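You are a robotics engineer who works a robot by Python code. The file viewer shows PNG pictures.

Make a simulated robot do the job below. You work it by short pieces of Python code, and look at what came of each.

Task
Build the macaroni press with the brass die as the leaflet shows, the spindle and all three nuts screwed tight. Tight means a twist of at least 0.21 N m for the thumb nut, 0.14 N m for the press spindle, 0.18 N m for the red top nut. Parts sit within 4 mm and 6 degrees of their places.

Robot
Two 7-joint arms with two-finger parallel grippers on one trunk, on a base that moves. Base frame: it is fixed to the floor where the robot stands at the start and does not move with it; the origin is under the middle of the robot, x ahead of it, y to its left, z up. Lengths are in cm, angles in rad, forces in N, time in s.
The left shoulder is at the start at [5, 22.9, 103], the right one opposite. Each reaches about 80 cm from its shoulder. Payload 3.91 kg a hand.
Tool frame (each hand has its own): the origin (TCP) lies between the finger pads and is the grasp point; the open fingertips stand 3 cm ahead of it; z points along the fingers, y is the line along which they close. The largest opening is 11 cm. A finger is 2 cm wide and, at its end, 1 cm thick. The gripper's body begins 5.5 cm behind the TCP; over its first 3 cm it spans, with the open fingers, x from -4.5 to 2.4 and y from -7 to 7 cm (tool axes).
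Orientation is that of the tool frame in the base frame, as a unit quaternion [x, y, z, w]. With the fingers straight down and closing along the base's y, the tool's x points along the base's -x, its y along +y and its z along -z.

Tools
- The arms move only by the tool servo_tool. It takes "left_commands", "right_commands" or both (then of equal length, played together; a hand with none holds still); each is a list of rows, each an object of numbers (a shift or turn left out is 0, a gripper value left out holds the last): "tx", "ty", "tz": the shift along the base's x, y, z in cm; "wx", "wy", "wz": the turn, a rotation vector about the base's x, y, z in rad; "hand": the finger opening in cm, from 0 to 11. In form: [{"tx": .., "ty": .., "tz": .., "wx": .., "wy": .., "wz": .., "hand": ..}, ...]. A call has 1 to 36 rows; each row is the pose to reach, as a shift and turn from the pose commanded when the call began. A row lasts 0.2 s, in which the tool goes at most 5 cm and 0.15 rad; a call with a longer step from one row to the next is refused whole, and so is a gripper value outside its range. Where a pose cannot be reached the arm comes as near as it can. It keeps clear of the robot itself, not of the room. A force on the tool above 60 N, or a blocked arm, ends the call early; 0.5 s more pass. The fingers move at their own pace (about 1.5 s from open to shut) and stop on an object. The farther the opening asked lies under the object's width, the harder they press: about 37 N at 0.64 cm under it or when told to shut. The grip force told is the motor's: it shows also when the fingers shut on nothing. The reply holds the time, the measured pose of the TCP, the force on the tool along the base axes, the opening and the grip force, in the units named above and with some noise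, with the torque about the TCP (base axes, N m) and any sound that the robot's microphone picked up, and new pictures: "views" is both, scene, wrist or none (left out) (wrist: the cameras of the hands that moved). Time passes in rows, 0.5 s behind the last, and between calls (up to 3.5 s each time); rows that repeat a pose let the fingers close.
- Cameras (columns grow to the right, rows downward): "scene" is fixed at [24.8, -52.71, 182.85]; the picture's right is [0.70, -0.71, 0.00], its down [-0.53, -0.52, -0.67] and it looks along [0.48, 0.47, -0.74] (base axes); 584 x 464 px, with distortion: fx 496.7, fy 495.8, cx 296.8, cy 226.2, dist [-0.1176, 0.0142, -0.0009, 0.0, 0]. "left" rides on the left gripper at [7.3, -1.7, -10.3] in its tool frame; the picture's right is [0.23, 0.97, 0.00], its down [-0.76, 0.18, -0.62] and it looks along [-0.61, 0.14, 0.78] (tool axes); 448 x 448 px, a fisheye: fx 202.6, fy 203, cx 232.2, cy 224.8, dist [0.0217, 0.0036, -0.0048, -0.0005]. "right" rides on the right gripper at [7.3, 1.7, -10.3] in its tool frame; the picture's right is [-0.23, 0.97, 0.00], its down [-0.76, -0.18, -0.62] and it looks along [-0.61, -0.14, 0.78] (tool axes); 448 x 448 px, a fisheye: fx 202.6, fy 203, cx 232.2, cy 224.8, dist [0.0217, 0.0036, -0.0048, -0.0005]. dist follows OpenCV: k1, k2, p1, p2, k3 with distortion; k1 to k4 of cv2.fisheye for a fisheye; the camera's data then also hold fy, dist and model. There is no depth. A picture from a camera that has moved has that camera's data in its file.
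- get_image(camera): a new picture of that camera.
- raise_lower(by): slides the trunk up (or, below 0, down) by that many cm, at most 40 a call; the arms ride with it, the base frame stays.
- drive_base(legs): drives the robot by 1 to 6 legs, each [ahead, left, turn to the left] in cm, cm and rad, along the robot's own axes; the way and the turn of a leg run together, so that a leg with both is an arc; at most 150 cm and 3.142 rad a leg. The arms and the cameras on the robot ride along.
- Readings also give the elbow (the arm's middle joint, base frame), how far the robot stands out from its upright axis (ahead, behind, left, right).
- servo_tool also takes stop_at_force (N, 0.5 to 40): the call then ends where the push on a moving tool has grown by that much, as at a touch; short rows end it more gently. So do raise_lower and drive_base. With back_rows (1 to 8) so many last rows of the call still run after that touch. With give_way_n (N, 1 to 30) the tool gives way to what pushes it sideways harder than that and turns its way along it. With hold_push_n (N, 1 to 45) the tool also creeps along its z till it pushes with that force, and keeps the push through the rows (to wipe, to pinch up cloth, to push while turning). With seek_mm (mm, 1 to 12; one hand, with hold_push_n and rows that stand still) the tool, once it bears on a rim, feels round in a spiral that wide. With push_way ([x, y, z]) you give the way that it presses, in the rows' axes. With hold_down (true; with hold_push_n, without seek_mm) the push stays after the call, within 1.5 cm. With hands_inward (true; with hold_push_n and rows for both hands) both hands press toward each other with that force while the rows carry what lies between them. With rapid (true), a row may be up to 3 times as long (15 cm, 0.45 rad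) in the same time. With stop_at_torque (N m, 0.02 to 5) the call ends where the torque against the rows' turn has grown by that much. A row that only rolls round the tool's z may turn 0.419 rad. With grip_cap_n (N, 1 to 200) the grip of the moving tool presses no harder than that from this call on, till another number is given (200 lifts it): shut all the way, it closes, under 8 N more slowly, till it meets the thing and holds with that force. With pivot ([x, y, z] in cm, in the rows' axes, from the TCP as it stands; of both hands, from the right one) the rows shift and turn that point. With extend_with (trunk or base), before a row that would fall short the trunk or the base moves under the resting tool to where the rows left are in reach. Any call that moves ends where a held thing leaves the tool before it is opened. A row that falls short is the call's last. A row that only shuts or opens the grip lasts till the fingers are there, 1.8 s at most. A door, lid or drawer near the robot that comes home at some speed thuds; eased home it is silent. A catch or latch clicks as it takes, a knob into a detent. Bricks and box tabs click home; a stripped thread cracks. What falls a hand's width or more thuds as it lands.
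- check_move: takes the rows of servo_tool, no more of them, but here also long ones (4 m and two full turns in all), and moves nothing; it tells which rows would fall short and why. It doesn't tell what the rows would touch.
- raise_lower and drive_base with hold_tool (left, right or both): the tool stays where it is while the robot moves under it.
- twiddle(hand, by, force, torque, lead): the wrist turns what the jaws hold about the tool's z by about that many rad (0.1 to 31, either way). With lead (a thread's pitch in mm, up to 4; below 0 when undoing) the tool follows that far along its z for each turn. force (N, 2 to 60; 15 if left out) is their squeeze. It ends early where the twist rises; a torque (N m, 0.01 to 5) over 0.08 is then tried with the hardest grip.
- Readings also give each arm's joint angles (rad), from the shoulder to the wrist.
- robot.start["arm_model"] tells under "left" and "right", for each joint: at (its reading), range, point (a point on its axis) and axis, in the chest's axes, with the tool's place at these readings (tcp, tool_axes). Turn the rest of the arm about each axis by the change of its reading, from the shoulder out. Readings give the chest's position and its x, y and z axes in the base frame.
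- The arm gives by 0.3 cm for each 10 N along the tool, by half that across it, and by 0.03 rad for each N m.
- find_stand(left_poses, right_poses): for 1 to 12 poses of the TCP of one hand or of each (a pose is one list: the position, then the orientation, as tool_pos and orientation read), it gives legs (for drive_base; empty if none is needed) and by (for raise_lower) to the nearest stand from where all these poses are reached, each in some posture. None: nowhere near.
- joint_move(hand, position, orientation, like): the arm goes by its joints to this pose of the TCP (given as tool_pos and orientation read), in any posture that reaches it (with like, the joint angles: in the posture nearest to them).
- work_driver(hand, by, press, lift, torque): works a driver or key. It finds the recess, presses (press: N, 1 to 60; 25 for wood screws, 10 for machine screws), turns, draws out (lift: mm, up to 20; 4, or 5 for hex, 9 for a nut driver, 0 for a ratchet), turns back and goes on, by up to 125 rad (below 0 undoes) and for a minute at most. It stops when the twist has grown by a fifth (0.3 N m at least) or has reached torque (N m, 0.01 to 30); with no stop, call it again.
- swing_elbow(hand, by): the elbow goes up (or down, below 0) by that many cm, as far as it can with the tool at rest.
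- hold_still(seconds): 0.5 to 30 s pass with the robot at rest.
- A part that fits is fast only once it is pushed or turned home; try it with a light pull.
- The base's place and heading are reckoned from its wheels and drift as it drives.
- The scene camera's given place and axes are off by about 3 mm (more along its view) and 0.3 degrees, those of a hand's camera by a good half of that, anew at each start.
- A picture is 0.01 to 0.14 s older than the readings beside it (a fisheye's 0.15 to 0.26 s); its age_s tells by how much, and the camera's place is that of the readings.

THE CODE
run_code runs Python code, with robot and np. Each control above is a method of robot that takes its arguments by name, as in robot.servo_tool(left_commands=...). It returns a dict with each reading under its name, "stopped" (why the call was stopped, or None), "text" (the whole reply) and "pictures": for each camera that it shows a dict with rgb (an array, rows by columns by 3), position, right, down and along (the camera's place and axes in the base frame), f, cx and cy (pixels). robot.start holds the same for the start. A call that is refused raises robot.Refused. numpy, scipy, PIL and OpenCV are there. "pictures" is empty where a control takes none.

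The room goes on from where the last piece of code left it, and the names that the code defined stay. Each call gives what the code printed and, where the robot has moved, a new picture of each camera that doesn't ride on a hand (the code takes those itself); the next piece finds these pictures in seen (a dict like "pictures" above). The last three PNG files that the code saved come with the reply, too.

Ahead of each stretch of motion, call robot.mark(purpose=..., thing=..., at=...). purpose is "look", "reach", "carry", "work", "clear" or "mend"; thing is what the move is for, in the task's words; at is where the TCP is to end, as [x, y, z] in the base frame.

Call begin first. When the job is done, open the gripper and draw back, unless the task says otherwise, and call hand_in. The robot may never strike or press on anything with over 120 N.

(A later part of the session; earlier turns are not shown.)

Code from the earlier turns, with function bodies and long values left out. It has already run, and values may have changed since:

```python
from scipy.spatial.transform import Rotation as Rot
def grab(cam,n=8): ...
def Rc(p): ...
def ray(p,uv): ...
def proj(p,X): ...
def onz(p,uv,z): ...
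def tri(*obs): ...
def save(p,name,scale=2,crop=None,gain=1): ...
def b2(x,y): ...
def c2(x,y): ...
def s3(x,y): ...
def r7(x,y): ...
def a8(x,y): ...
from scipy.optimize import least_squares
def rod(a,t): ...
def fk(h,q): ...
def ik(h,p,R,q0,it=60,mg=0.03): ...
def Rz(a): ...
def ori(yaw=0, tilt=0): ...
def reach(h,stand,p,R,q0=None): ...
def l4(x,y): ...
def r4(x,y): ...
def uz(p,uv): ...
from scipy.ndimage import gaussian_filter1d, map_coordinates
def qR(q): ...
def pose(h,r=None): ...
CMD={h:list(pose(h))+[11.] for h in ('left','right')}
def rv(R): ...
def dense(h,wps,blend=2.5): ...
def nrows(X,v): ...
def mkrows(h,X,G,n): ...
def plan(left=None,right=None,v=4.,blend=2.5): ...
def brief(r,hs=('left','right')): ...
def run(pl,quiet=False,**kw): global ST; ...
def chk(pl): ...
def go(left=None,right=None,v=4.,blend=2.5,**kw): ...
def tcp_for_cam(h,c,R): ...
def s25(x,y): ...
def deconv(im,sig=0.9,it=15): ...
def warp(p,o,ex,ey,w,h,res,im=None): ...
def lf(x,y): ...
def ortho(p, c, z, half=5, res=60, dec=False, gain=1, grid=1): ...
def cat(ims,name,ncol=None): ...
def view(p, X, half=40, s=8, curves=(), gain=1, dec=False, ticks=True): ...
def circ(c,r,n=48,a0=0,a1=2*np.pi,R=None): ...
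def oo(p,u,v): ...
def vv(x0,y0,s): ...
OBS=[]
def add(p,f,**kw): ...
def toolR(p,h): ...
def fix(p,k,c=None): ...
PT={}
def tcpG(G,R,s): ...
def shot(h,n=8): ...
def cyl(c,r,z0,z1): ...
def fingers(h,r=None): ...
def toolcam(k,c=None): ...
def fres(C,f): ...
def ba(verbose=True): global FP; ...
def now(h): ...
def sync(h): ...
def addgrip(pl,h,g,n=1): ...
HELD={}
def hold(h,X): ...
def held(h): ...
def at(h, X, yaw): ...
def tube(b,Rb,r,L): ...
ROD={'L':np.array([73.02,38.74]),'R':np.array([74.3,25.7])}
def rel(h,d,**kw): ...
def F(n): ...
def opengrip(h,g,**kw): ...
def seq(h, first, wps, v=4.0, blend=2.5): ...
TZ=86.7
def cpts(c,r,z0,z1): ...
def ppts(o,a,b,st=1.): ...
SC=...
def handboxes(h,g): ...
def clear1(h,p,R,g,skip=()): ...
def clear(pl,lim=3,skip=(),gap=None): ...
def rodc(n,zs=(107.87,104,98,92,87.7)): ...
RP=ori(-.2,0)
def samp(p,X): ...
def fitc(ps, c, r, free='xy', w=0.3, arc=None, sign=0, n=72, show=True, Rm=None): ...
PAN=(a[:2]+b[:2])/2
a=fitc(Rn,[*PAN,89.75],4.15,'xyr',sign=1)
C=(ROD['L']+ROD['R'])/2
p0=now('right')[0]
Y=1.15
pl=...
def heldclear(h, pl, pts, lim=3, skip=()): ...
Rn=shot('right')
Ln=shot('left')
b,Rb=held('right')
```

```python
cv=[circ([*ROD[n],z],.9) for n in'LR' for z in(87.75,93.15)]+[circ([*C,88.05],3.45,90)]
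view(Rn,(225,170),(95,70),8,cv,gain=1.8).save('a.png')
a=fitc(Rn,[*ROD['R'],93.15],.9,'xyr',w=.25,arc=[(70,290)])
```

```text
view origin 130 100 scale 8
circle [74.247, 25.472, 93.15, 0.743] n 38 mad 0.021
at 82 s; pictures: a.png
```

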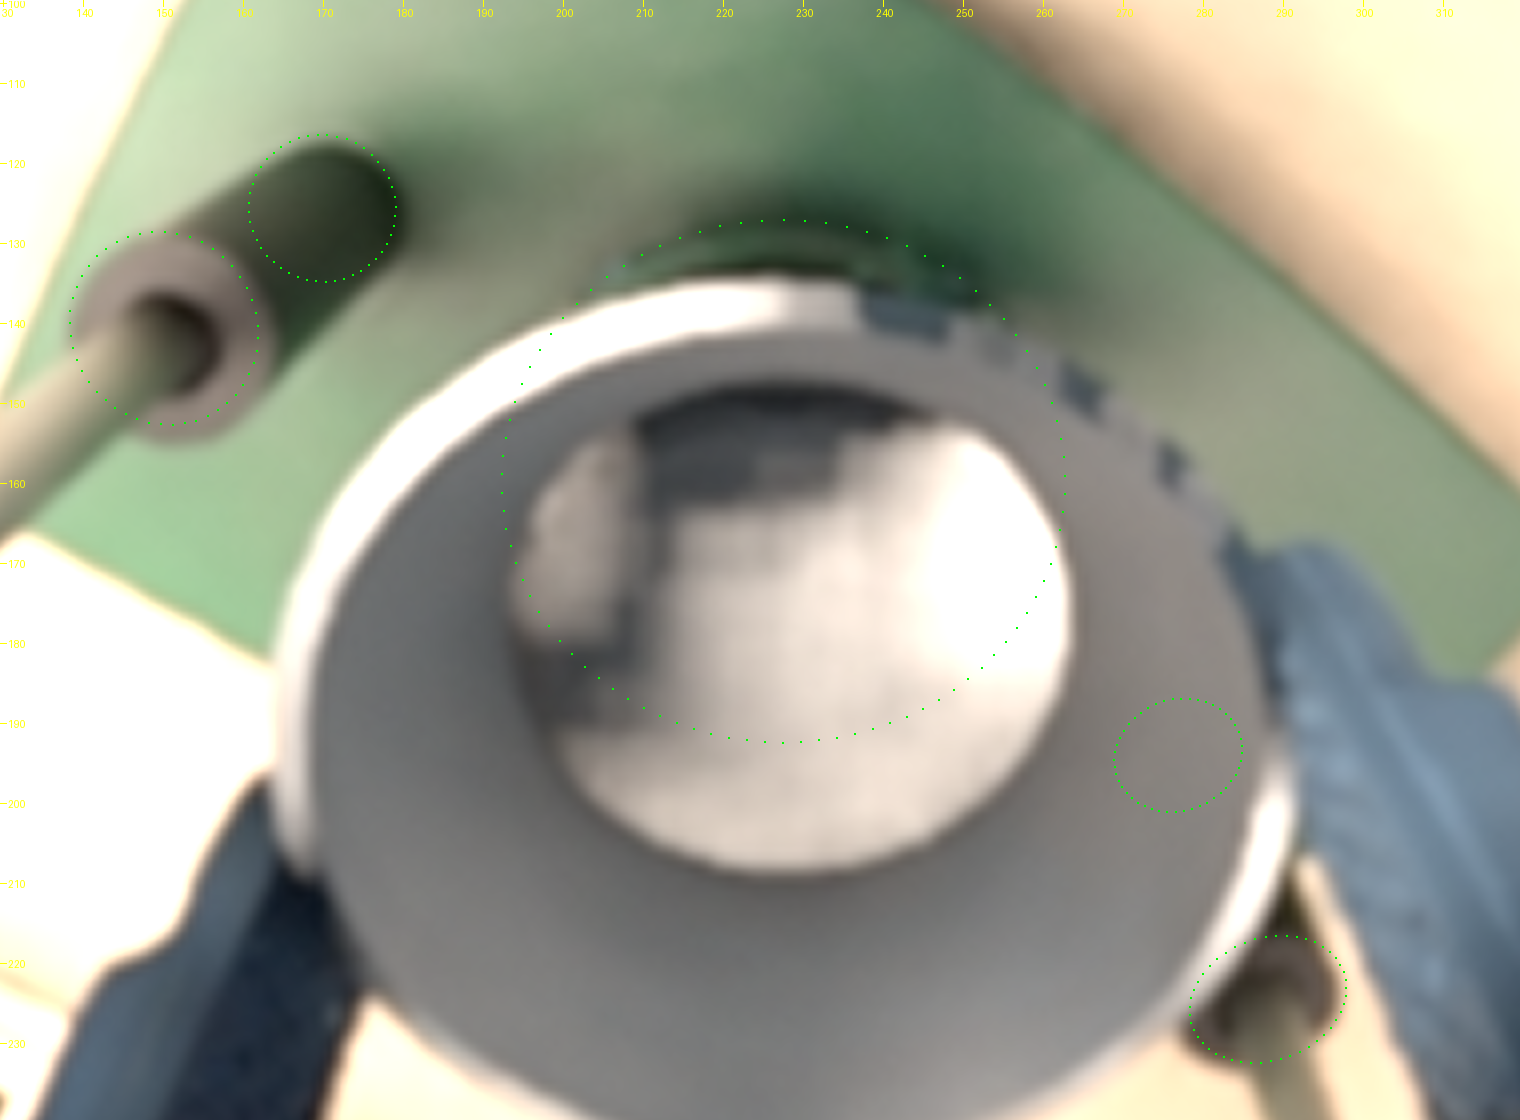

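```python
pl=plan(right=[rel('right',[.06,-.02,-1]),rel('right',[.06,-.02,-4.6])],v=.6,blend=.3)
r=run(pl,stop_at_force=5)
print(held('right')[0])
Ln=shot('left');b,Rb=held('right')
view(Ln,(235,50),(45,35),14,[circ(b,3),circ(b+[0,0,3.3],4.35)],gain=1.8).rotate(180).save('a.png')
```

```text
right [73.69, 32.67, 92.34] [-0.453, 0.892, 0.003, -0.002] F [0.1, -0.5, 0.8] T [-0.03, -0.03, 0.0] gap 8.52 17.9 q [1.538, 0.065, -1.864, 1.15, -1.475, 1.283, -2.449] elb [73.78, 3.5, 119.52]
t 85.0 chest [30.88, 4.0, 121.06] stopped: stopped in row 10 (right hand): the force on the tool changed by as much as was asked; the commanded pose now lies on the row's line, as far along as the tool got ["right joints allow a turn about the tool's z of: [5.585, -0.524]", 'stops so far: 1', "stopped in row 10 (right hand): the force on the tool changed by as much as was asked; the commanded pose now lies on the row's line, as far along as the tool got"]
[73.68 32.36 87.88]
view origin 190 15 scale 14
at 85 s; pictures: scene, a.png
```

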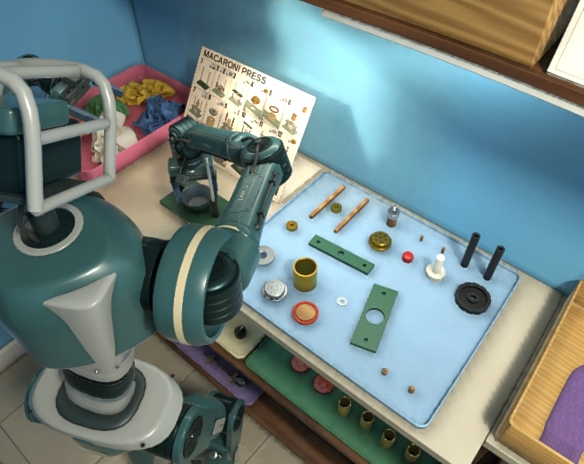

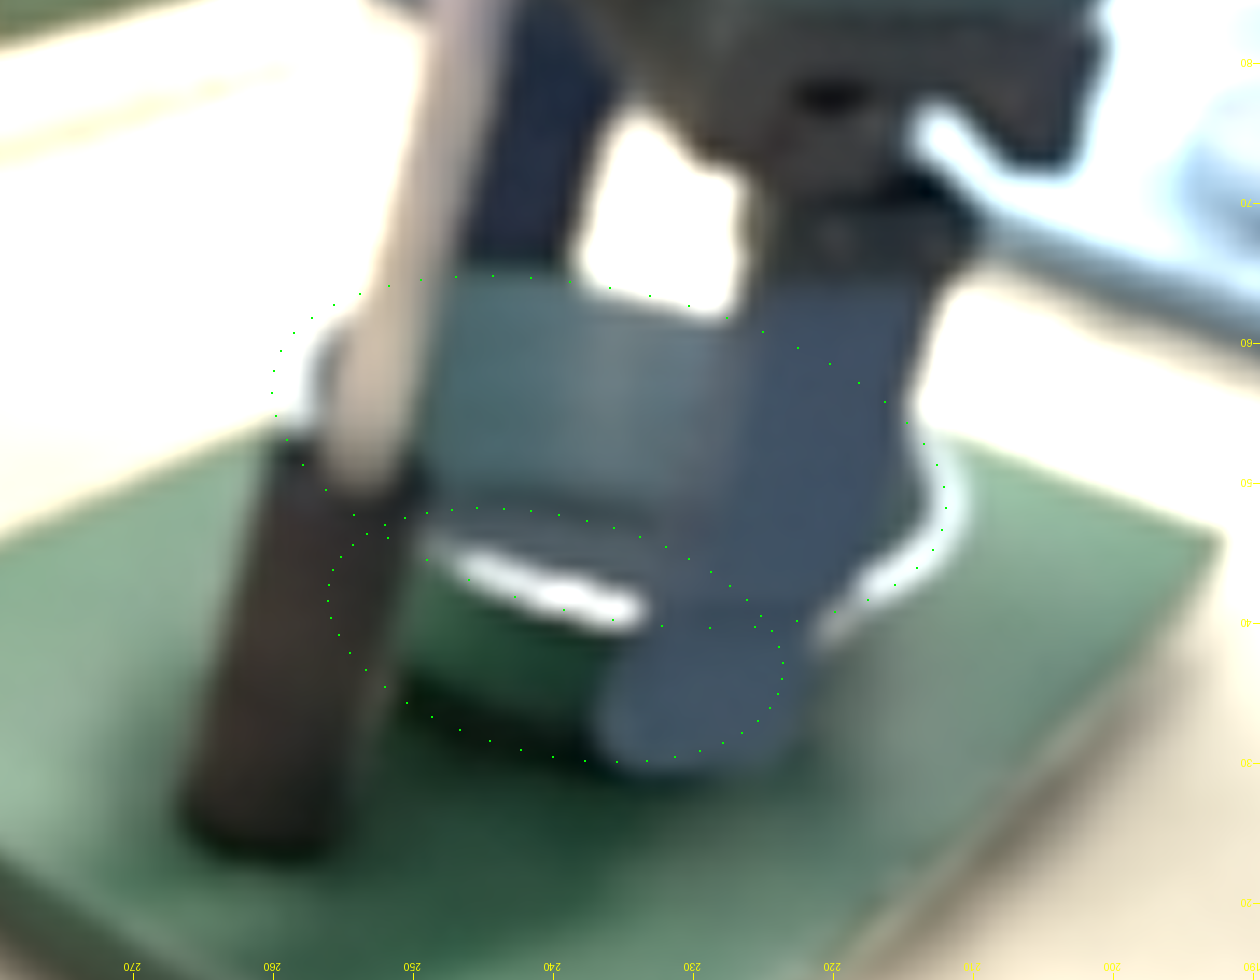

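```python
def mkrows(h,X,G,n):
    p0,R0_,_=CMD[h]
    t=(np.arange(n)+.5)/n;w=np.minimum(1,np.minimum(t,1-t)/0.2+0.15);s=np.cumsum(w)/w.sum()
    rows=[];last=np.zeros(3)
    for si in s:
        f=si*(len(X)-1);i=min(int(f),len(X)-2);x=X[i]+(X[i+1]-X[i])*(f-i)
        d=x[:3]-p0;w_=rv(qR(x[3:7]/np.linalg.norm(x[3:7]))@R0_.T);a=np.linalg.norm(w_)
        if a>1e-6:
            alt=w_/a*(a-2*np.pi)
            if np.linalg.norm(alt-last)<np.linalg.norm(w_-last): w_=alt
        last=w_
        rows.append(dict(tx=float(d[0]),ty=float(d[1]),tz=float(d[2]),wx=float(w_[0]),wy=float(w_[1]),wz=float(w_[2]),hand=float(np.clip(G[int(round(f))],0,11))))
    return rows
def handboxes(h,g):
    s=1 if h=='right' else -1;g=g/2
    return {'tip+':[-1,1,g,g+1,1,3],'tip-':[-1,1,-g-1,-g,1,3],'fin+':[-1.2,1.2,g,g+1.8,-5.5,1],'fin-':[-1.2,1.2,-g-1.8,-g,-5.5,1],'body':[-2.4,2.4,-7,7,-10,-5.5],'motor':[-4.5,-2,-2,2,-9.7,-5.8],
     'wrist':[-3.4,3.4,-1.6,1.6,-16,-10],'wrist2':[-1.6,1.6,-3.4,3.4,-16,-10],'wrist3':[-2.7,2.7,-2.7,2.7,-16,-10],'j6':[-4.2,4.2,-4.2,4.2,-23,-15.3],'cam':[6.2,10.2,s*1.7-1.5,s*1.7+1.7,-13.2,-9.4],'brk':[3,7,s*1.2-.8,s*1.2+.8,-13.2,-11.6]}
SC['pan']=cpts(C,4.35,90,91.1)
sync('right');p,R=now('right')
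PLC=(PT['pA']+PT['pB'])[:2]/2;d=PT['pA']-PT['pB'];PLH=np.arctan2(d[1],d[0]);print(PLC,PLH)
RPL=ori(PLH-np.pi);GP=np.r_[PLC,0]+1.8*RPL[:,0]
pl1=seq('right',9.8,[(p+[0,0,17],None),([75,30,116],ori(.9))],v=4.5)
clear(pl1,3)
pl=seq('right',9.8,[(p+[0,0,21],None),([80,12,115],ori(-.1)),([83,-8,108],ori(-1.4)),([*GP[:2],98],RPL,8)],v=4.7)
clear(pl,3);print(len(pl['right_commands']))
```

```text
[ 80.11 -23.27] 0.3786717174382664
right clearances {'rodL': (0.0, 'j6', 1), 'pan': (0.5, 'tip-', 1), 'rodR': (0.7, 'j6', 1), 'base': (1.8, 'tip-', 1), 'slL': (2.5, 'fin+', 2)}
right clearances {'rodL': (0.0, 'j6', 1), 'pan': (0.5, 'tip-', 1), 'rodR': (0.7, 'j6', 1), 'base': (1.8, 'tip-', 1), 'slL': (2.5, 'fin+', 3)}
39
at 85 s; pictures: none, as the robot has not moved
```

```python
def prof(n):
    k=np.arange(n)+.5;return np.minimum(1,np.minimum(k,n-k)/2.5+0.1)
def nrows(X,v):
    L=(len(X)-1)*0.1;n=1
    while L*prof(n).max()/prof(n).sum()>v: n+=1
    return n
def mkrows(h,X,G,n):
    p0,R0_,_=CMD[h];w=prof(n);s=np.cumsum(w)/w.sum()
    rows=[];last=np.zeros(3)
    for si in s:
        f=si*(len(X)-1);i=min(int(f),len(X)-2);x=X[i]+(X[i+1]-X[i])*(f-i)
        d=x[:3]-p0;w_=rv(qR(x[3:7]/np.linalg.norm(x[3:7]))@R0_.T);a=np.linalg.norm(w_)
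        if a>1e-6:
            alt=w_/a*(a-2*np.pi)
            if np.linalg.norm(alt-last)<np.linalg.norm(w_-last): w_=alt
        last=w_
        rows.append(dict(tx=float(d[0]),ty=float(d[1]),tz=float(d[2]),wx=float(w_[0]),wy=float(w_[1]),wz=float(w_[2]),hand=float(np.clip(G[int(round(f))],0,11))))
    return rows
pl=seq('right',9.8,[(p+[0,0,22],None),([80,12,115],ori(-.1)),([83,-8,108],ori(-1.4)),([*GP[:2],97],RPL,8)],v=4.6)
clear(pl,3);chk(pl)
```

```text
right clearances {'rodL': (0.0, 'j6', 1), 'pan': (0.5, 'tip-', 1), 'rodR': (0.7, 'j6', 1), 'base': (1.8, 'tip-', 1), 'slL': (2.5, 'fin+', 2)}
34 rows: every row is in reach
at 85 s; pictures: scene
```

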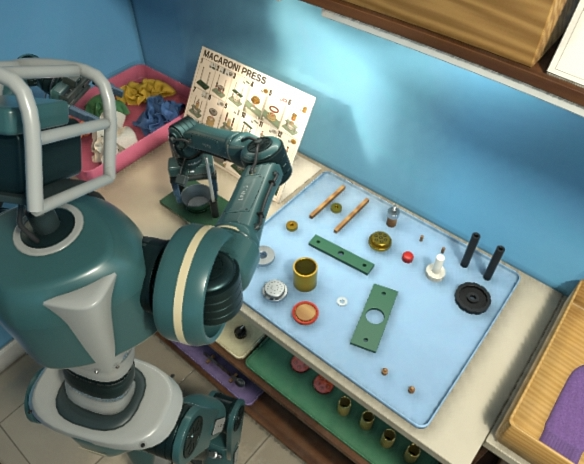

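```python
def clear(pl,lim=3,skip=(),gap=None,frm=0):
    res_={}
    for k,rows in pl.items():
        h=k.split('_')[0];p,R,g=CMD[h];best={};last=np.zeros(6)
        for i,row in enumerate(rows):
            x=np.array([row.get(a,0) for a in('tx','ty','tz','wx','wy','wz')]);g=row.get('hand',g)
            if i>=frm:
              for f in(.33,.67,1):
                y=last+(x-last)*f
                for n,(d,bn) in clear1(h,p+y[:3],Rot.from_rotvec(y[3:]).as_matrix()@R,gap or g,skip).items():
                    if n not in best or d<best[n][0]: best[n]=(round(float(d),1),bn,i+1)
            last=x
        print(h,'clearances',{n:v for n,v in sorted(best.items(),key=lambda a:a[1][0]) if v[0]<lim});res_.update({n:v[0] for n,v in best.items()})
    return min(res_.values()) if res_ else 99
m=clear(pl,3,frm=4)
if m>1.2:
    robot.mark(purpose='reach',thing='die plate',at=[GP[0],GP[1],89.8])
    r=run(pl)
    Rn=shot('right');Ln=shot('left');print(Rn['name'],Ln['name'])
    view(Ln,(235,50),(45,35),14,[circ([*C,87.75],3),circ([*C,91.05],4.35)],gain=1.5).rotate(180).save('a.png');save(Rn,'b.png',3,(0,0,448,300))
```

```text
right clearances {'rodL': (1.8, 'body', 5), 'rodR': (2.6, 'body', 5)}
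right [81.61, -22.59, 96.79] [0.982, 0.19, 0.002, 0.001] F [0.3, 0.3, -0.3] T [-0.01, 0.03, 0.02] gap 8.03 0.1 q [1.983, 1.848, -2.068, 2.009, -1.714, 1.525, 0.367] elb [58.23, -41.58, 117.37]
t 92.5 chest [30.89, 4.06, 120.9] stopped: None ["right joints allow a turn about the tool's z of: [2.618, -3.316]", 'stops so far: 1']
R17 L11
view origin 190 15 scale 14
at 92 s; pictures: scene, a.png, b.png
```

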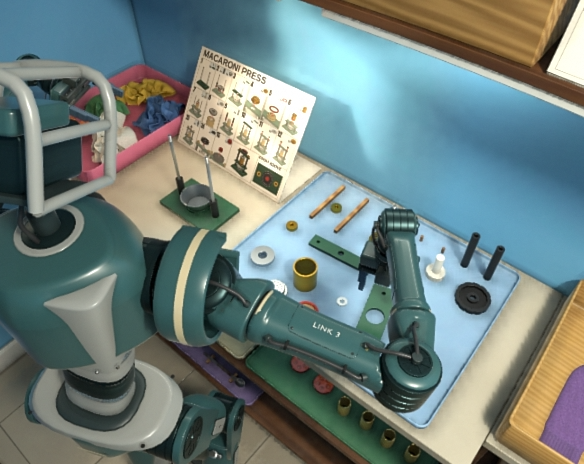

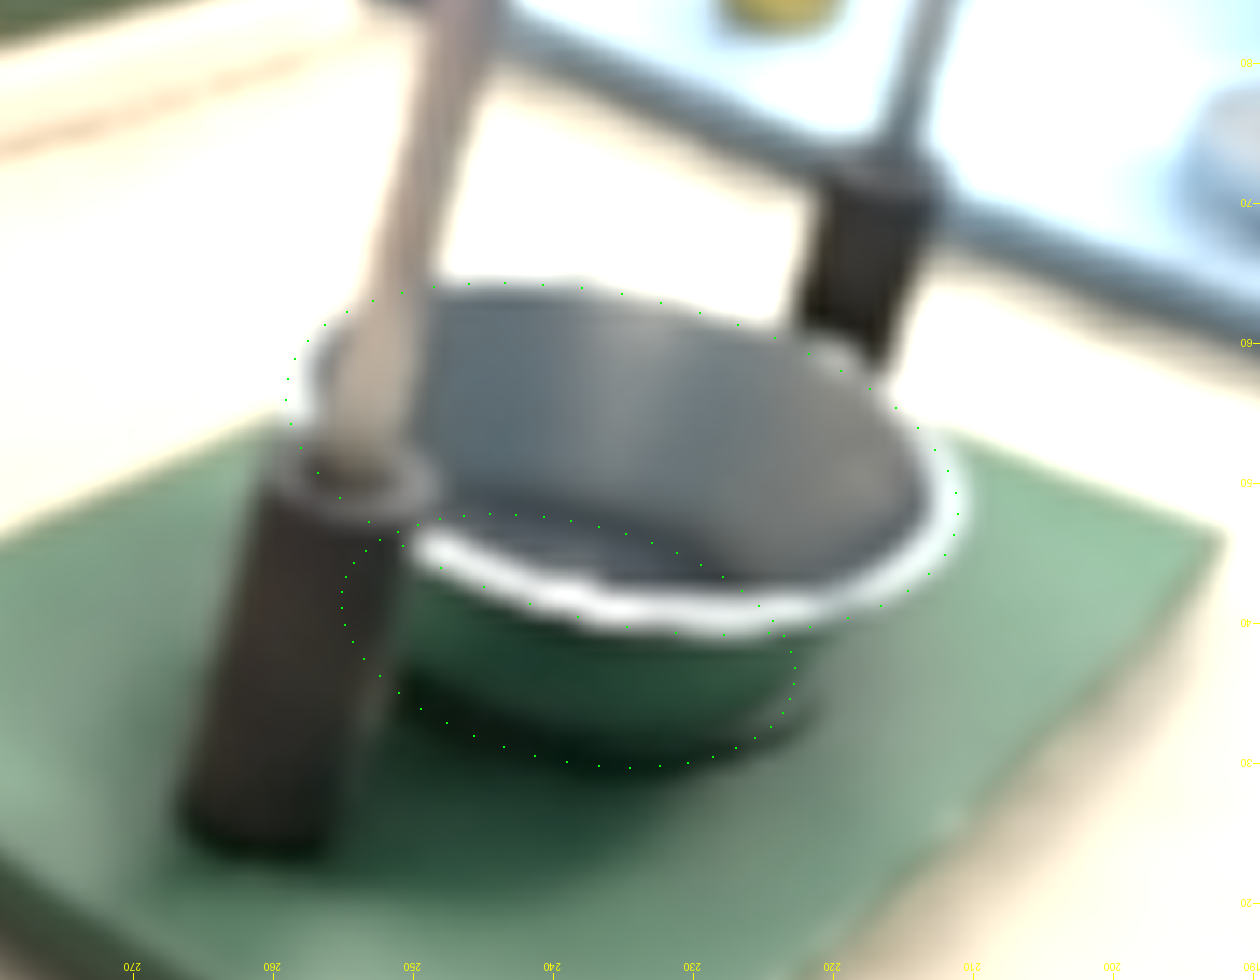

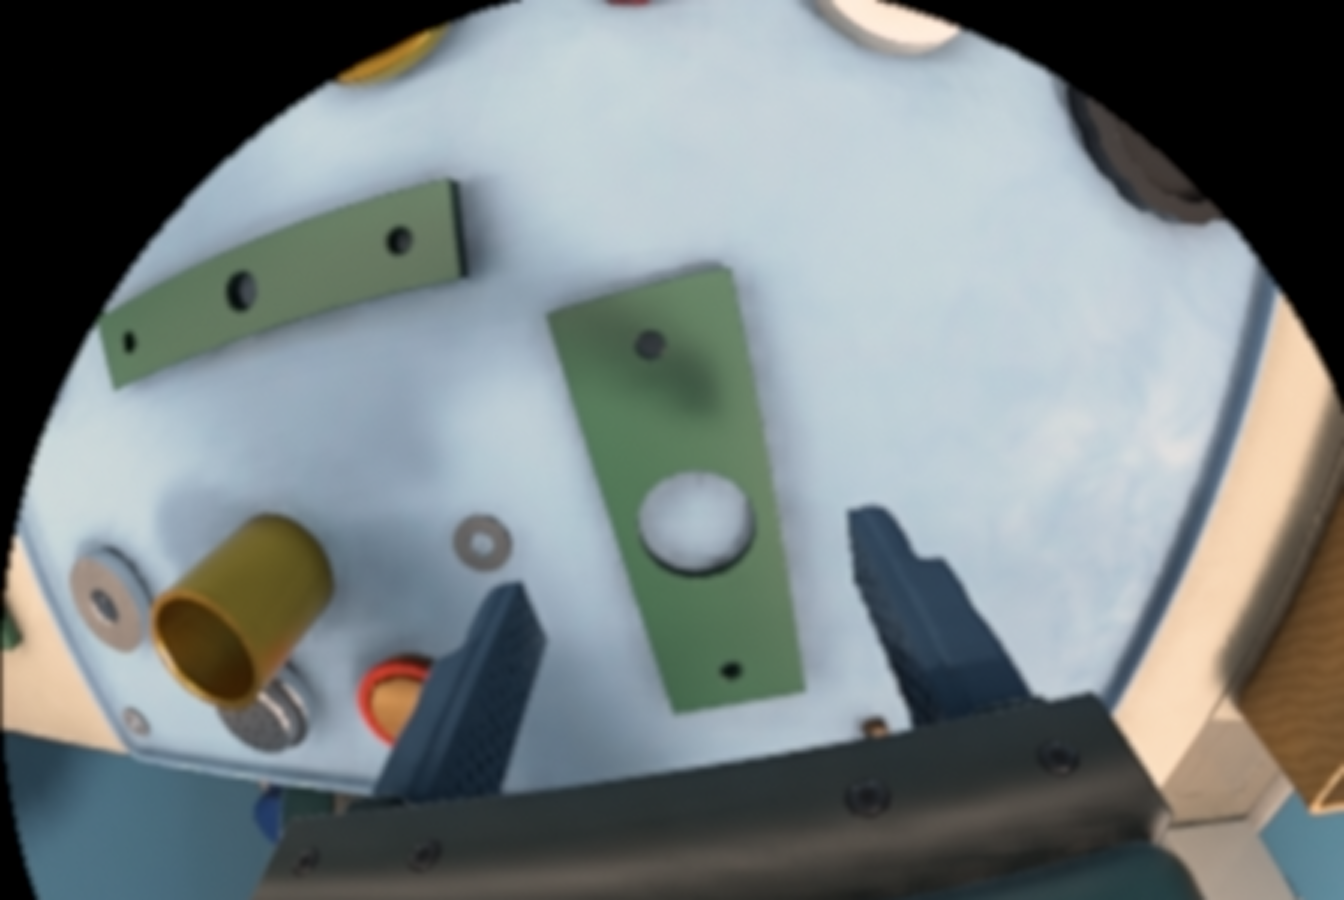

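```python
def addc(nm,key,c,r,**kw):
    x=fitc(F(nm),c,r,'xyr',**kw);uv=proj(F(nm),x[:3])
    OBS[:]=[o for o in OBS if not(o[0]==nm and o[1]==key)];OBS.append((nm,key,uv));return x
for nm in('R17','R14','R3'):
    for key,r_,w in(('pA',.47,.25),('pB',.47,.25),('pM',2.08,.3),('bB',.47,.25),('bM',.75,.25),('bA',.47,.25),('w2',1.2,.3),('bar',2.75,.2)):
        uv=proj(F(nm),PT[key])
        if np.hypot(*(uv-[232,225]))>205 or uv[1]>250: continue
        if key=='bar' : continue
        print(nm,key,PT[key],end=' ');addc(nm,key,PT[key],r_,w=w)
ba()
```

```text
R17 pA [ 86.22 -20.84  87.46] circle [86.242, -20.811, 87.456, 0.48] n 72 mad 0.014
R17 pB [ 74.01 -25.7   87.42] circle [74.035, -25.543, 87.423, 0.376] n 72 mad 0.016
R17 pM [ 80.1  -23.26  87.37] circle [80.103, -23.17, 87.368, 2.071] n 72 mad 0.029
R17 bB [ 89.22 -12.45  87.69] circle [89.286, -12.532, 87.694, 0.446] n 72 mad 0.012
R17 bM [87.99 -6.   87.77] circle [88.116, -6.216, 87.769, 0.712] n 72 mad 0.025
R17 w2 [ 78.07 -15.25  86.96] circle [78.307, -15.25, 86.957, 1.198] n 72 mad 0.026
R14 pA [ 86.22 -20.84  87.46] circle [86.389, -20.751, 87.456, 0.398] n 72 mad 0.027
R14 pM [ 80.1  -23.26  87.37] circle [80.244, -23.073, 87.368, 2.079] n 72 mad 0.021
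R3 pA [ 86.22 -20.84  87.46] circle [86.224, -20.85, 87.456, 0.453] n 72 mad 0.019
R3 bB [ 89.22 -12.45  87.69] circle [89.248, -12.432, 87.694, 0.477] n 72 mad 0.016
S [ 1.48  0.51 -0.05] [-0.24  0.17  0.33]
L [-0.02  0.16  0.01] [ 0.07 -0.21 -0.31]
R [-0.2   0.18  0.02] [-0.18  0.04  0.02]
FP [0.94 2.89 0.12] frms 0.40995812488342115
S0 rms 0.21 [('sp', array([-0.1,  0.8]))]
R2 rms 0.2 []
R3 rms 0.29 [('sp', array([-0.3,  1.2]))]
L2 rms 0.3 [('cFR', array([-0.9, -1.2]))]
R4 rms 0.13 []
L4 rms 0.15 []
R17 rms 0.16 []
R14 rms 0.19 []
bA [86.78  0.5  87.68] | bB [ 89.28 -12.46  87.54] | bM [88.08 -5.99 87.49] | bar [75.98 -5.44 92.85] | cBL [78.52 42.05 87.62] | cBR [80.25 23.27 87.62] | cFL [66.76 40.81 87.62] | cFR [68.7  22.23 87.63] | die [ 97.62 -10.53  89.39] | lg1 [107.44 -29.61  97.58] | lg2 [108.06 -35.75  97.56] | lid [73.75  6.86 88.26] | n1 [85.87  8.96 88.02] | n2 [98.78  5.14 88.05] | pA [ 86.26 -20.83  87.5 ] | pB [ 74.07 -25.59  87.37] | pM [ 80.18 -23.17  87.42] | pan [ 85.22 -38.5   89.6 ] | pis [ 99.63 -25.97  93.39] | rLb [72.94 38.7  87.9 ] | rLt [ 73.    38.77 107.82] | rRb [74.18 25.56 88.07] | rRt [ 74.42  25.82 107.58] | seal [ 69.7  -11.71  87.84] | sh1 [106.26 -17.28  92.03] | sh2 [106.8  -23.43  92.07] | sp [104.88  -8.58  93.58] | w1 [63.59 11.04 87.03] | w2 [ 78.21 -15.22  86.75] | wh [100.   -36.62  87.55] |
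at 92 s; pictures: none, as the robot has not moved
```

```python
PLC=np.array([80.13,-23.18]);PLH=0.372
RPL=ori(PLH-np.pi);GP=np.r_[PLC,0]+1.8*RPL[:,0]
sync('right')
r=run(plan(right=[([*GP[:2],90.8],RPL,7.4)],v=2.5),quiet=True)
print(now('right')[0]);sync('right')
r=run(plan(right=[([*GP[:2],89.3],RPL,7.4)],v=.3),stop_at_force=4)
print(now('right')[0])
```

```text
[ 81.91 -22.35  90.9 ]
right [81.66, -22.54, 89.45] [0.983, 0.185, 0.0, 0.001] F [-0.2, -0.1, 1.2] T [0.01, 0.02, -0.01] gap 7.37 0.0 q [1.761, 1.751, -2.159, 1.93, -1.754, 1.21, 0.408] elb [60.35, -40.79, 119.39]
t 95.9 chest [30.89, 4.03, 121.31] stopped: stopped in row 8 (right hand): the force on the tool changed by as much as was asked; the commanded pose now lies on the row's line, as far along as the tool got ["right joints allow a turn about the tool's z of: [2.618, -3.316]", 'stops so far: 1', "stopped in row 8 (right hand): the force on the tool changed by as much as was asked; the commanded pose now lies on the row's line, as far along as the tool got"]
[ 81.69 -22.65  89.64]
at 96 s; pictures: scene
```

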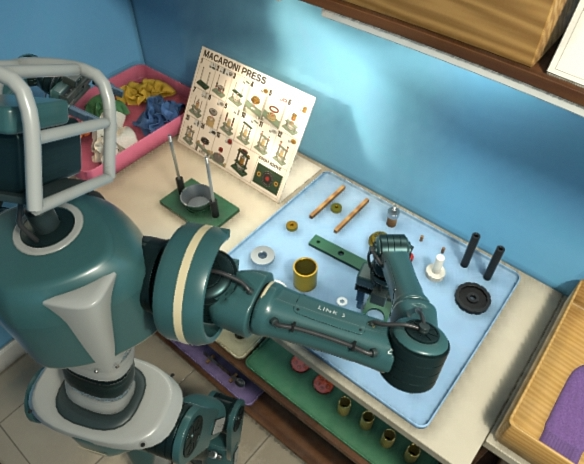

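```python
r=run({'right_commands':[dict(tx=.03,ty=.07,tz=.08,hand=7.4),dict(tx=.03,ty=.07,tz=.08,hand=0)]},grip_cap_n=200)
Rn=shot('right');print(Rn['name'],now('right')[0])
a=fitc(Rn,[86.24,-20.81,87.42],.47,'xyr',w=.25);m=fitc(Rn,[80.13,-23.18,87.42],2.08,'xyr',w=.25)
save(Rn,'b.png',3,(0,0,448,300))
```

```text
right [81.81, -22.52, 89.6] [0.983, 0.185, 0.0, 0.001] F [-0.3, -0.3, 0.4] T [-0.01, 0.03, 0.02] gap 5.86 37.4 q [1.761, 1.747, -2.155, 1.929, -1.751, 1.213, 0.41] elb [60.9, -40.69, 119.36]
t 97.1 chest [30.9, 4.03, 121.32] stopped: None ["right joints allow a turn about the tool's z of: [2.618, -3.316]", 'stops so far: 1']
R18 [ 81.87 -22.6   89.65]
circle [86.24, -20.903, 87.42, 0.489] n 72 mad 0.006
circle [80.17, -23.299, 87.42, 2.058] n 72 mad 0.015
at 97 s; pictures: scene, b.png
```

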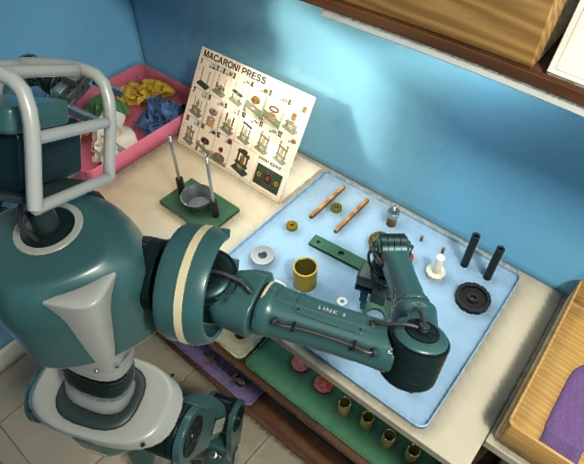

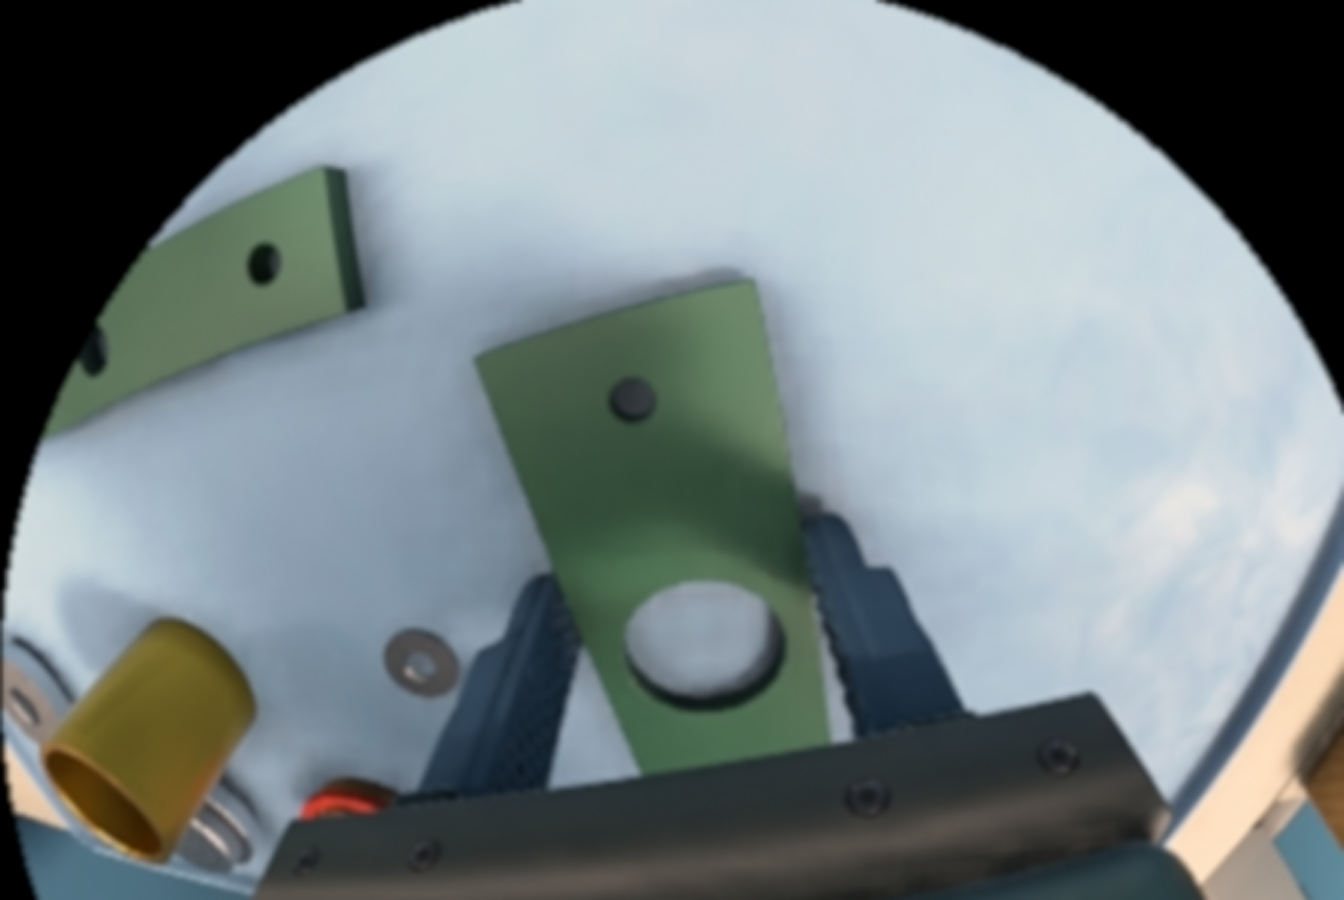

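```python
hold('right',[*m[:2],TZ]);PLH=np.arctan2(*(a-m)[1::-1]);print(PLH)
RH=1.667;Y=RH-PLH
p0=now('right')[0]
pl=plan(right=[(p0+[0,0,9],None),at('right',[81,-2,108],.5),at('right',[76,20,112],Y-.15),at('right',[*C,111.5],Y),at('right',[*C,108.9],Y)],blend=1.5)
clear(pl,4,gap=5.9);chk(pl)
PLP=ppts([-8.6,-2.95,0],[17.2,0,0],[0,5.9,0],.4)@Rz(PLH).T
heldclear('right',pl,PLP,frm=0) if False else heldclear('right',pl,PLP)
```

```text
0.3759410923716809
right clearances {'table': (0.5, 'tip-', 1)}
21 rows: every row is in reach
held clearances {'table': (0.6, 1), 'rodL': (1.0, 21), 'rodR': (1.0, 21)}
at 97 s; pictures: scene
```

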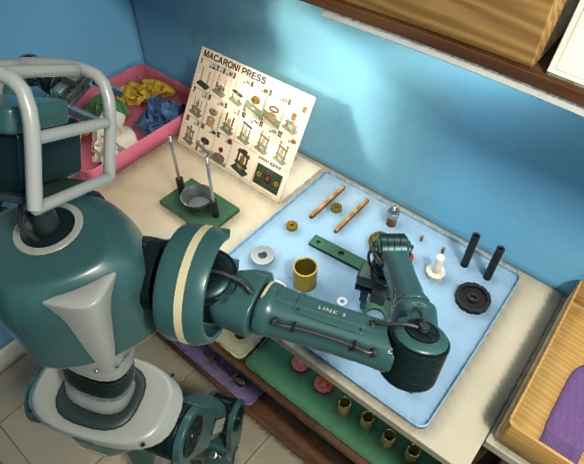

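```python
robot.mark(purpose='carry',thing='die plate',at=[73.4,34.0,96.1])
r=run(pl)
Rn=shot('right');Ln=shot('left',16);print(Rn['name'],Ln['name'])
b,Rb=held('right');print(b,np.degrees(rv(Rb)))
ax=Rb@[np.cos(PLH),np.sin(PLH),0];ay=np.cross(Rb[:,2],ax);print('holes',b+6.55*ax,b-6.55*ax)
def rect(c,ax,ay,a,b_,n=30):
    t=np.linspace(-1,1,n)[:,None];return np.r_[c+a*ax+t*b_*ay,c-a*ax+t*b_*ay,c+t*a*ax+b_*ay,c+t*a*ax-b_*ay]
tp=b+.72*Rb[:,2]
cv=[circ(tp+6.55*ax,.48,24,R=Rb),circ(tp-6.55*ax,.48,24,R=Rb),circ(tp,2.06,R=Rb),rect(tp,ax,ay,8.55,2.95,60)]+rodc('L',(107.85,104))+rodc('R',(107.85,104))
view(Rn,(220,165),(70,85),8,cv,gain=1.3).save('a.png');view(Ln,(220,140),(42,28),18,cv,gain=1.3,dec=True).rotate(180).save('b.png')
```

```text
right [73.42, 33.94, 112.02] [0.675, 0.738, 0.0, -0.001] F [-0.4, -0.2, -1.4] T [0.0, 0.02, -0.01] gap 5.86 36.7 q [1.827, 0.035, -1.662, 1.077, -1.306, 1.621, -0.066] elb [72.37, 4.21, 129.13]
t 101.7 chest [30.91, 4.03, 121.33] stopped: None ["right joints allow a turn about the tool's z of: [3.142, -2.967]", 'stops so far: 1']
R19 L12
[ 73.61  31.95 109.12] [ 0.16  0.19 73.84]
holes [ 72.99  38.48 109.13] [ 74.22  25.43 109.12]
view origin 150 80 scale 8
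view origin 178 112 scale 18
at 102 s; pictures: scene, a.png, b.png
```

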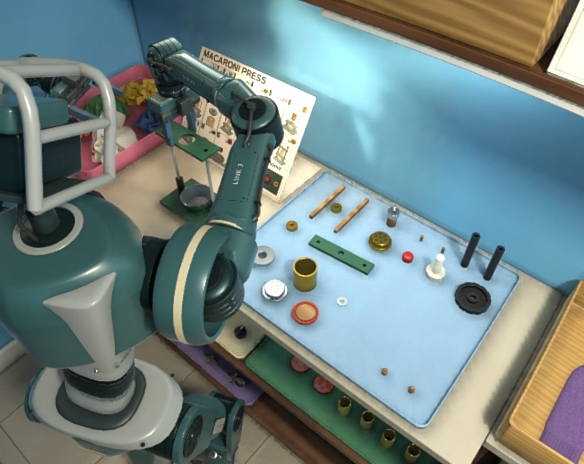

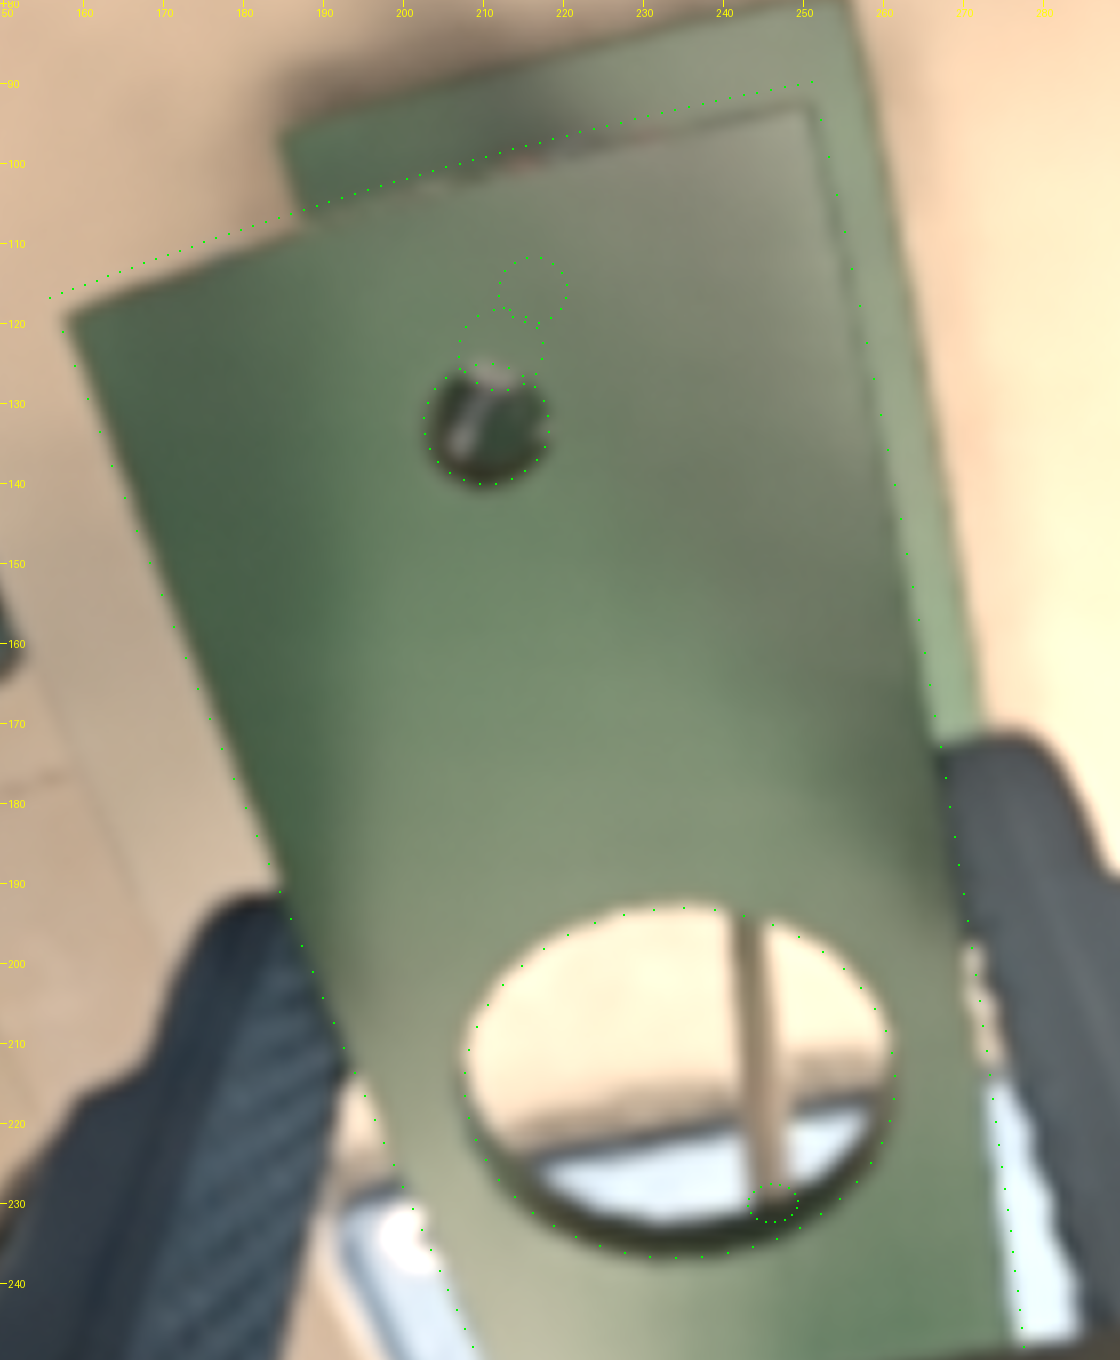

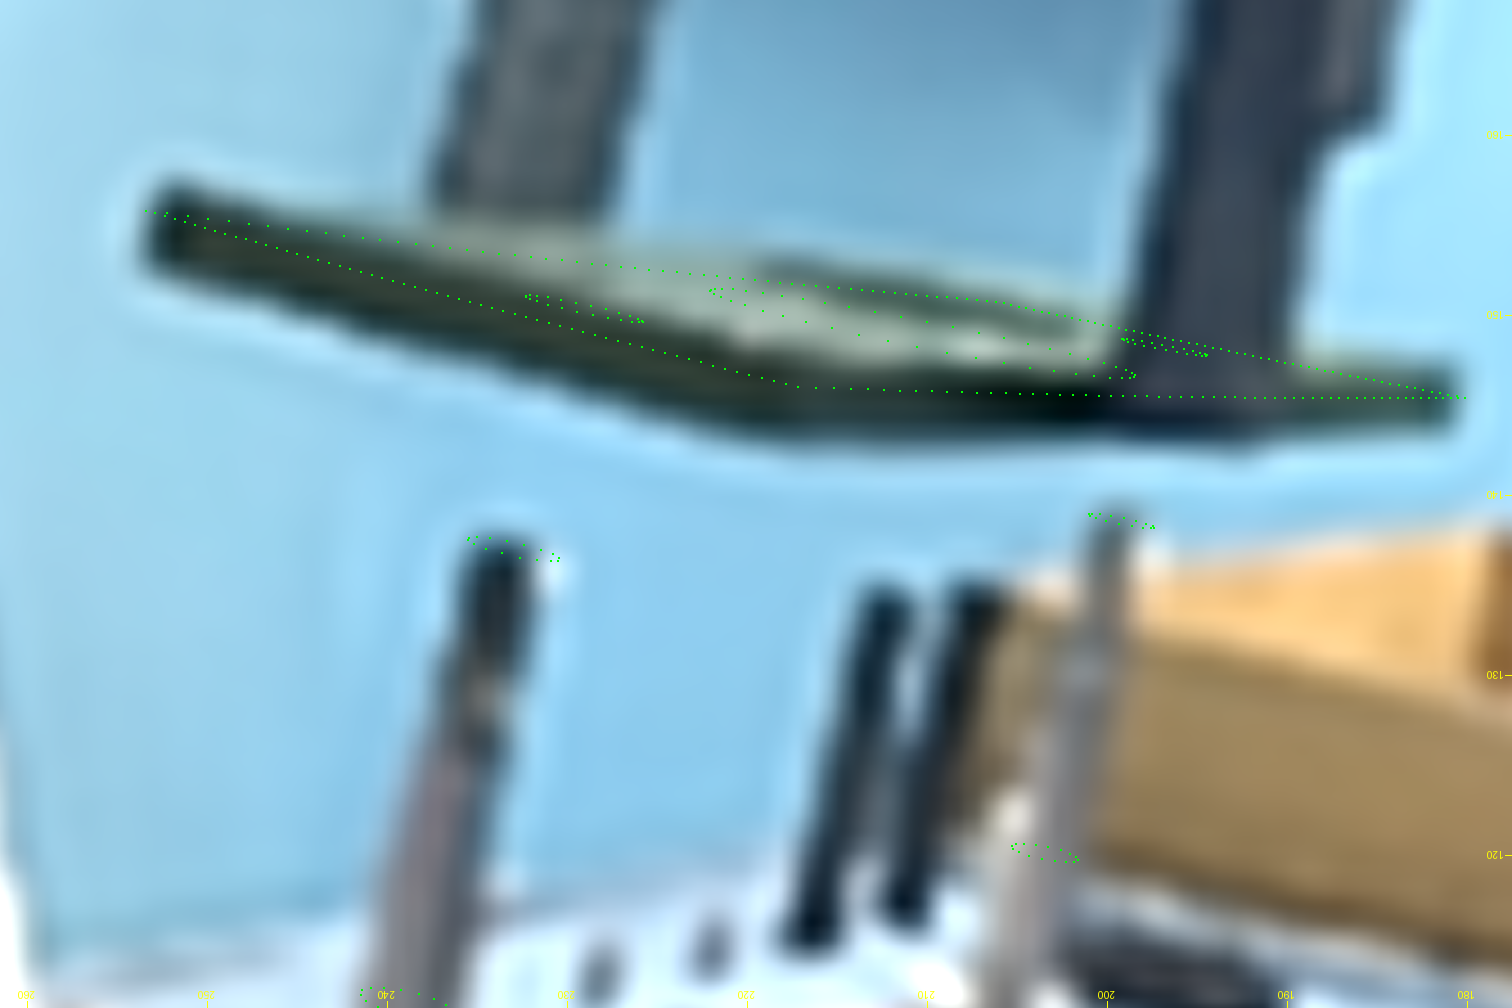

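```python
r=run(plan(right=[rel('right',[-.08,.2,-.95])],v=.6),quiet=True)
Rn=shot('right');b,Rb=held('right');ax=Rb@[np.cos(PLH),np.sin(PLH),0];print('holes',b+6.55*ax,b-6.55*ax)
tp=b+.72*Rb[:,2]
cv=[circ(tp+6.55*ax,.48,24,R=Rb),circ(b+6.55*ax,.48,24,R=Rb)]+rodc('L',(107.85,))+rodc('R',(107.85,104,102,100))
cat([view(Rn,(211,131),16,22,cv,gain=1.5),view(Rn,(245,213),(16,22),16,cv,gain=1.)],'a.png')
```

```text
holes [ 73.12  38.61 108.18] [ 74.33  25.57 108.2 ]
view origin 195 115 scale 22
view origin 229 191 scale 16
at 102 s; pictures: scene, a.png
```

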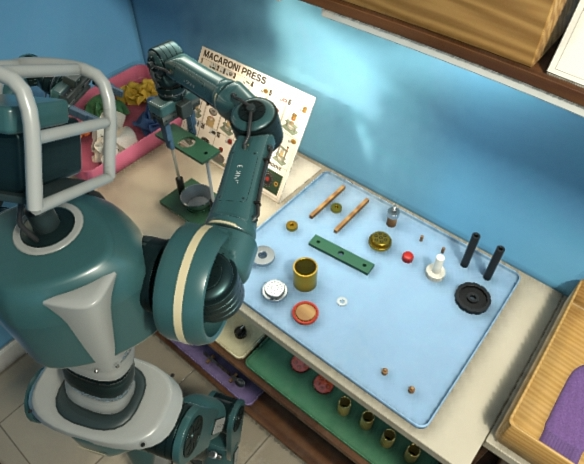

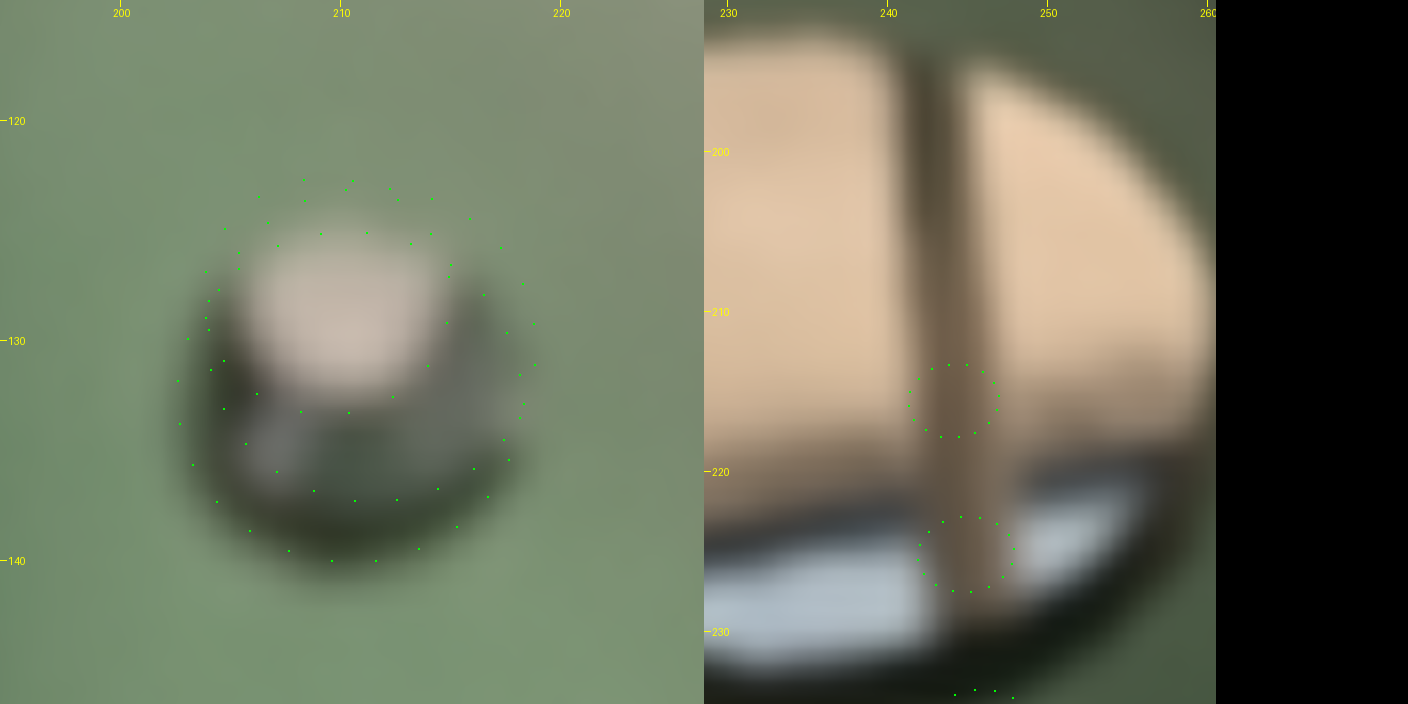

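```python
r=run(plan(right=[rel('right',[-.05,.11,-.12]),rel('right',[-.05,.11,-3])],v=.4,blend=0),stop_at_force=5)
print(held('right')[0])
Rn=shot('right');save(Rn,'b.png',3,(100,50,350,260))
```

```text
right [73.4, 34.35, 109.1] [0.674, 0.739, 0.0, -0.001] F [-0.6, 0.6, 0.7] T [-0.06, 0.02, 0.0] gap 5.86 36.6 q [1.78, 0.031, -1.684, 1.093, -1.335, 1.573, -0.054] elb [72.63, 4.38, 127.55]
t 104.6 chest [30.89, 4.02, 121.33] stopped: stopped in row 9 (right hand): the force on the tool changed by as much as was asked; the commanded pose now lies on the row's line, as far along as the tool got ["right joints allow a turn about the tool's z of: [3.142, -2.967]", 'stops so far: 1', "stopped in row 9 (right hand): the force on the tool changed by as much as was asked; the commanded pose now lies on the row's line, as far along as the tool got"]
[ 73.62  32.3  106.12]
at 105 s; pictures: scene, b.png
```

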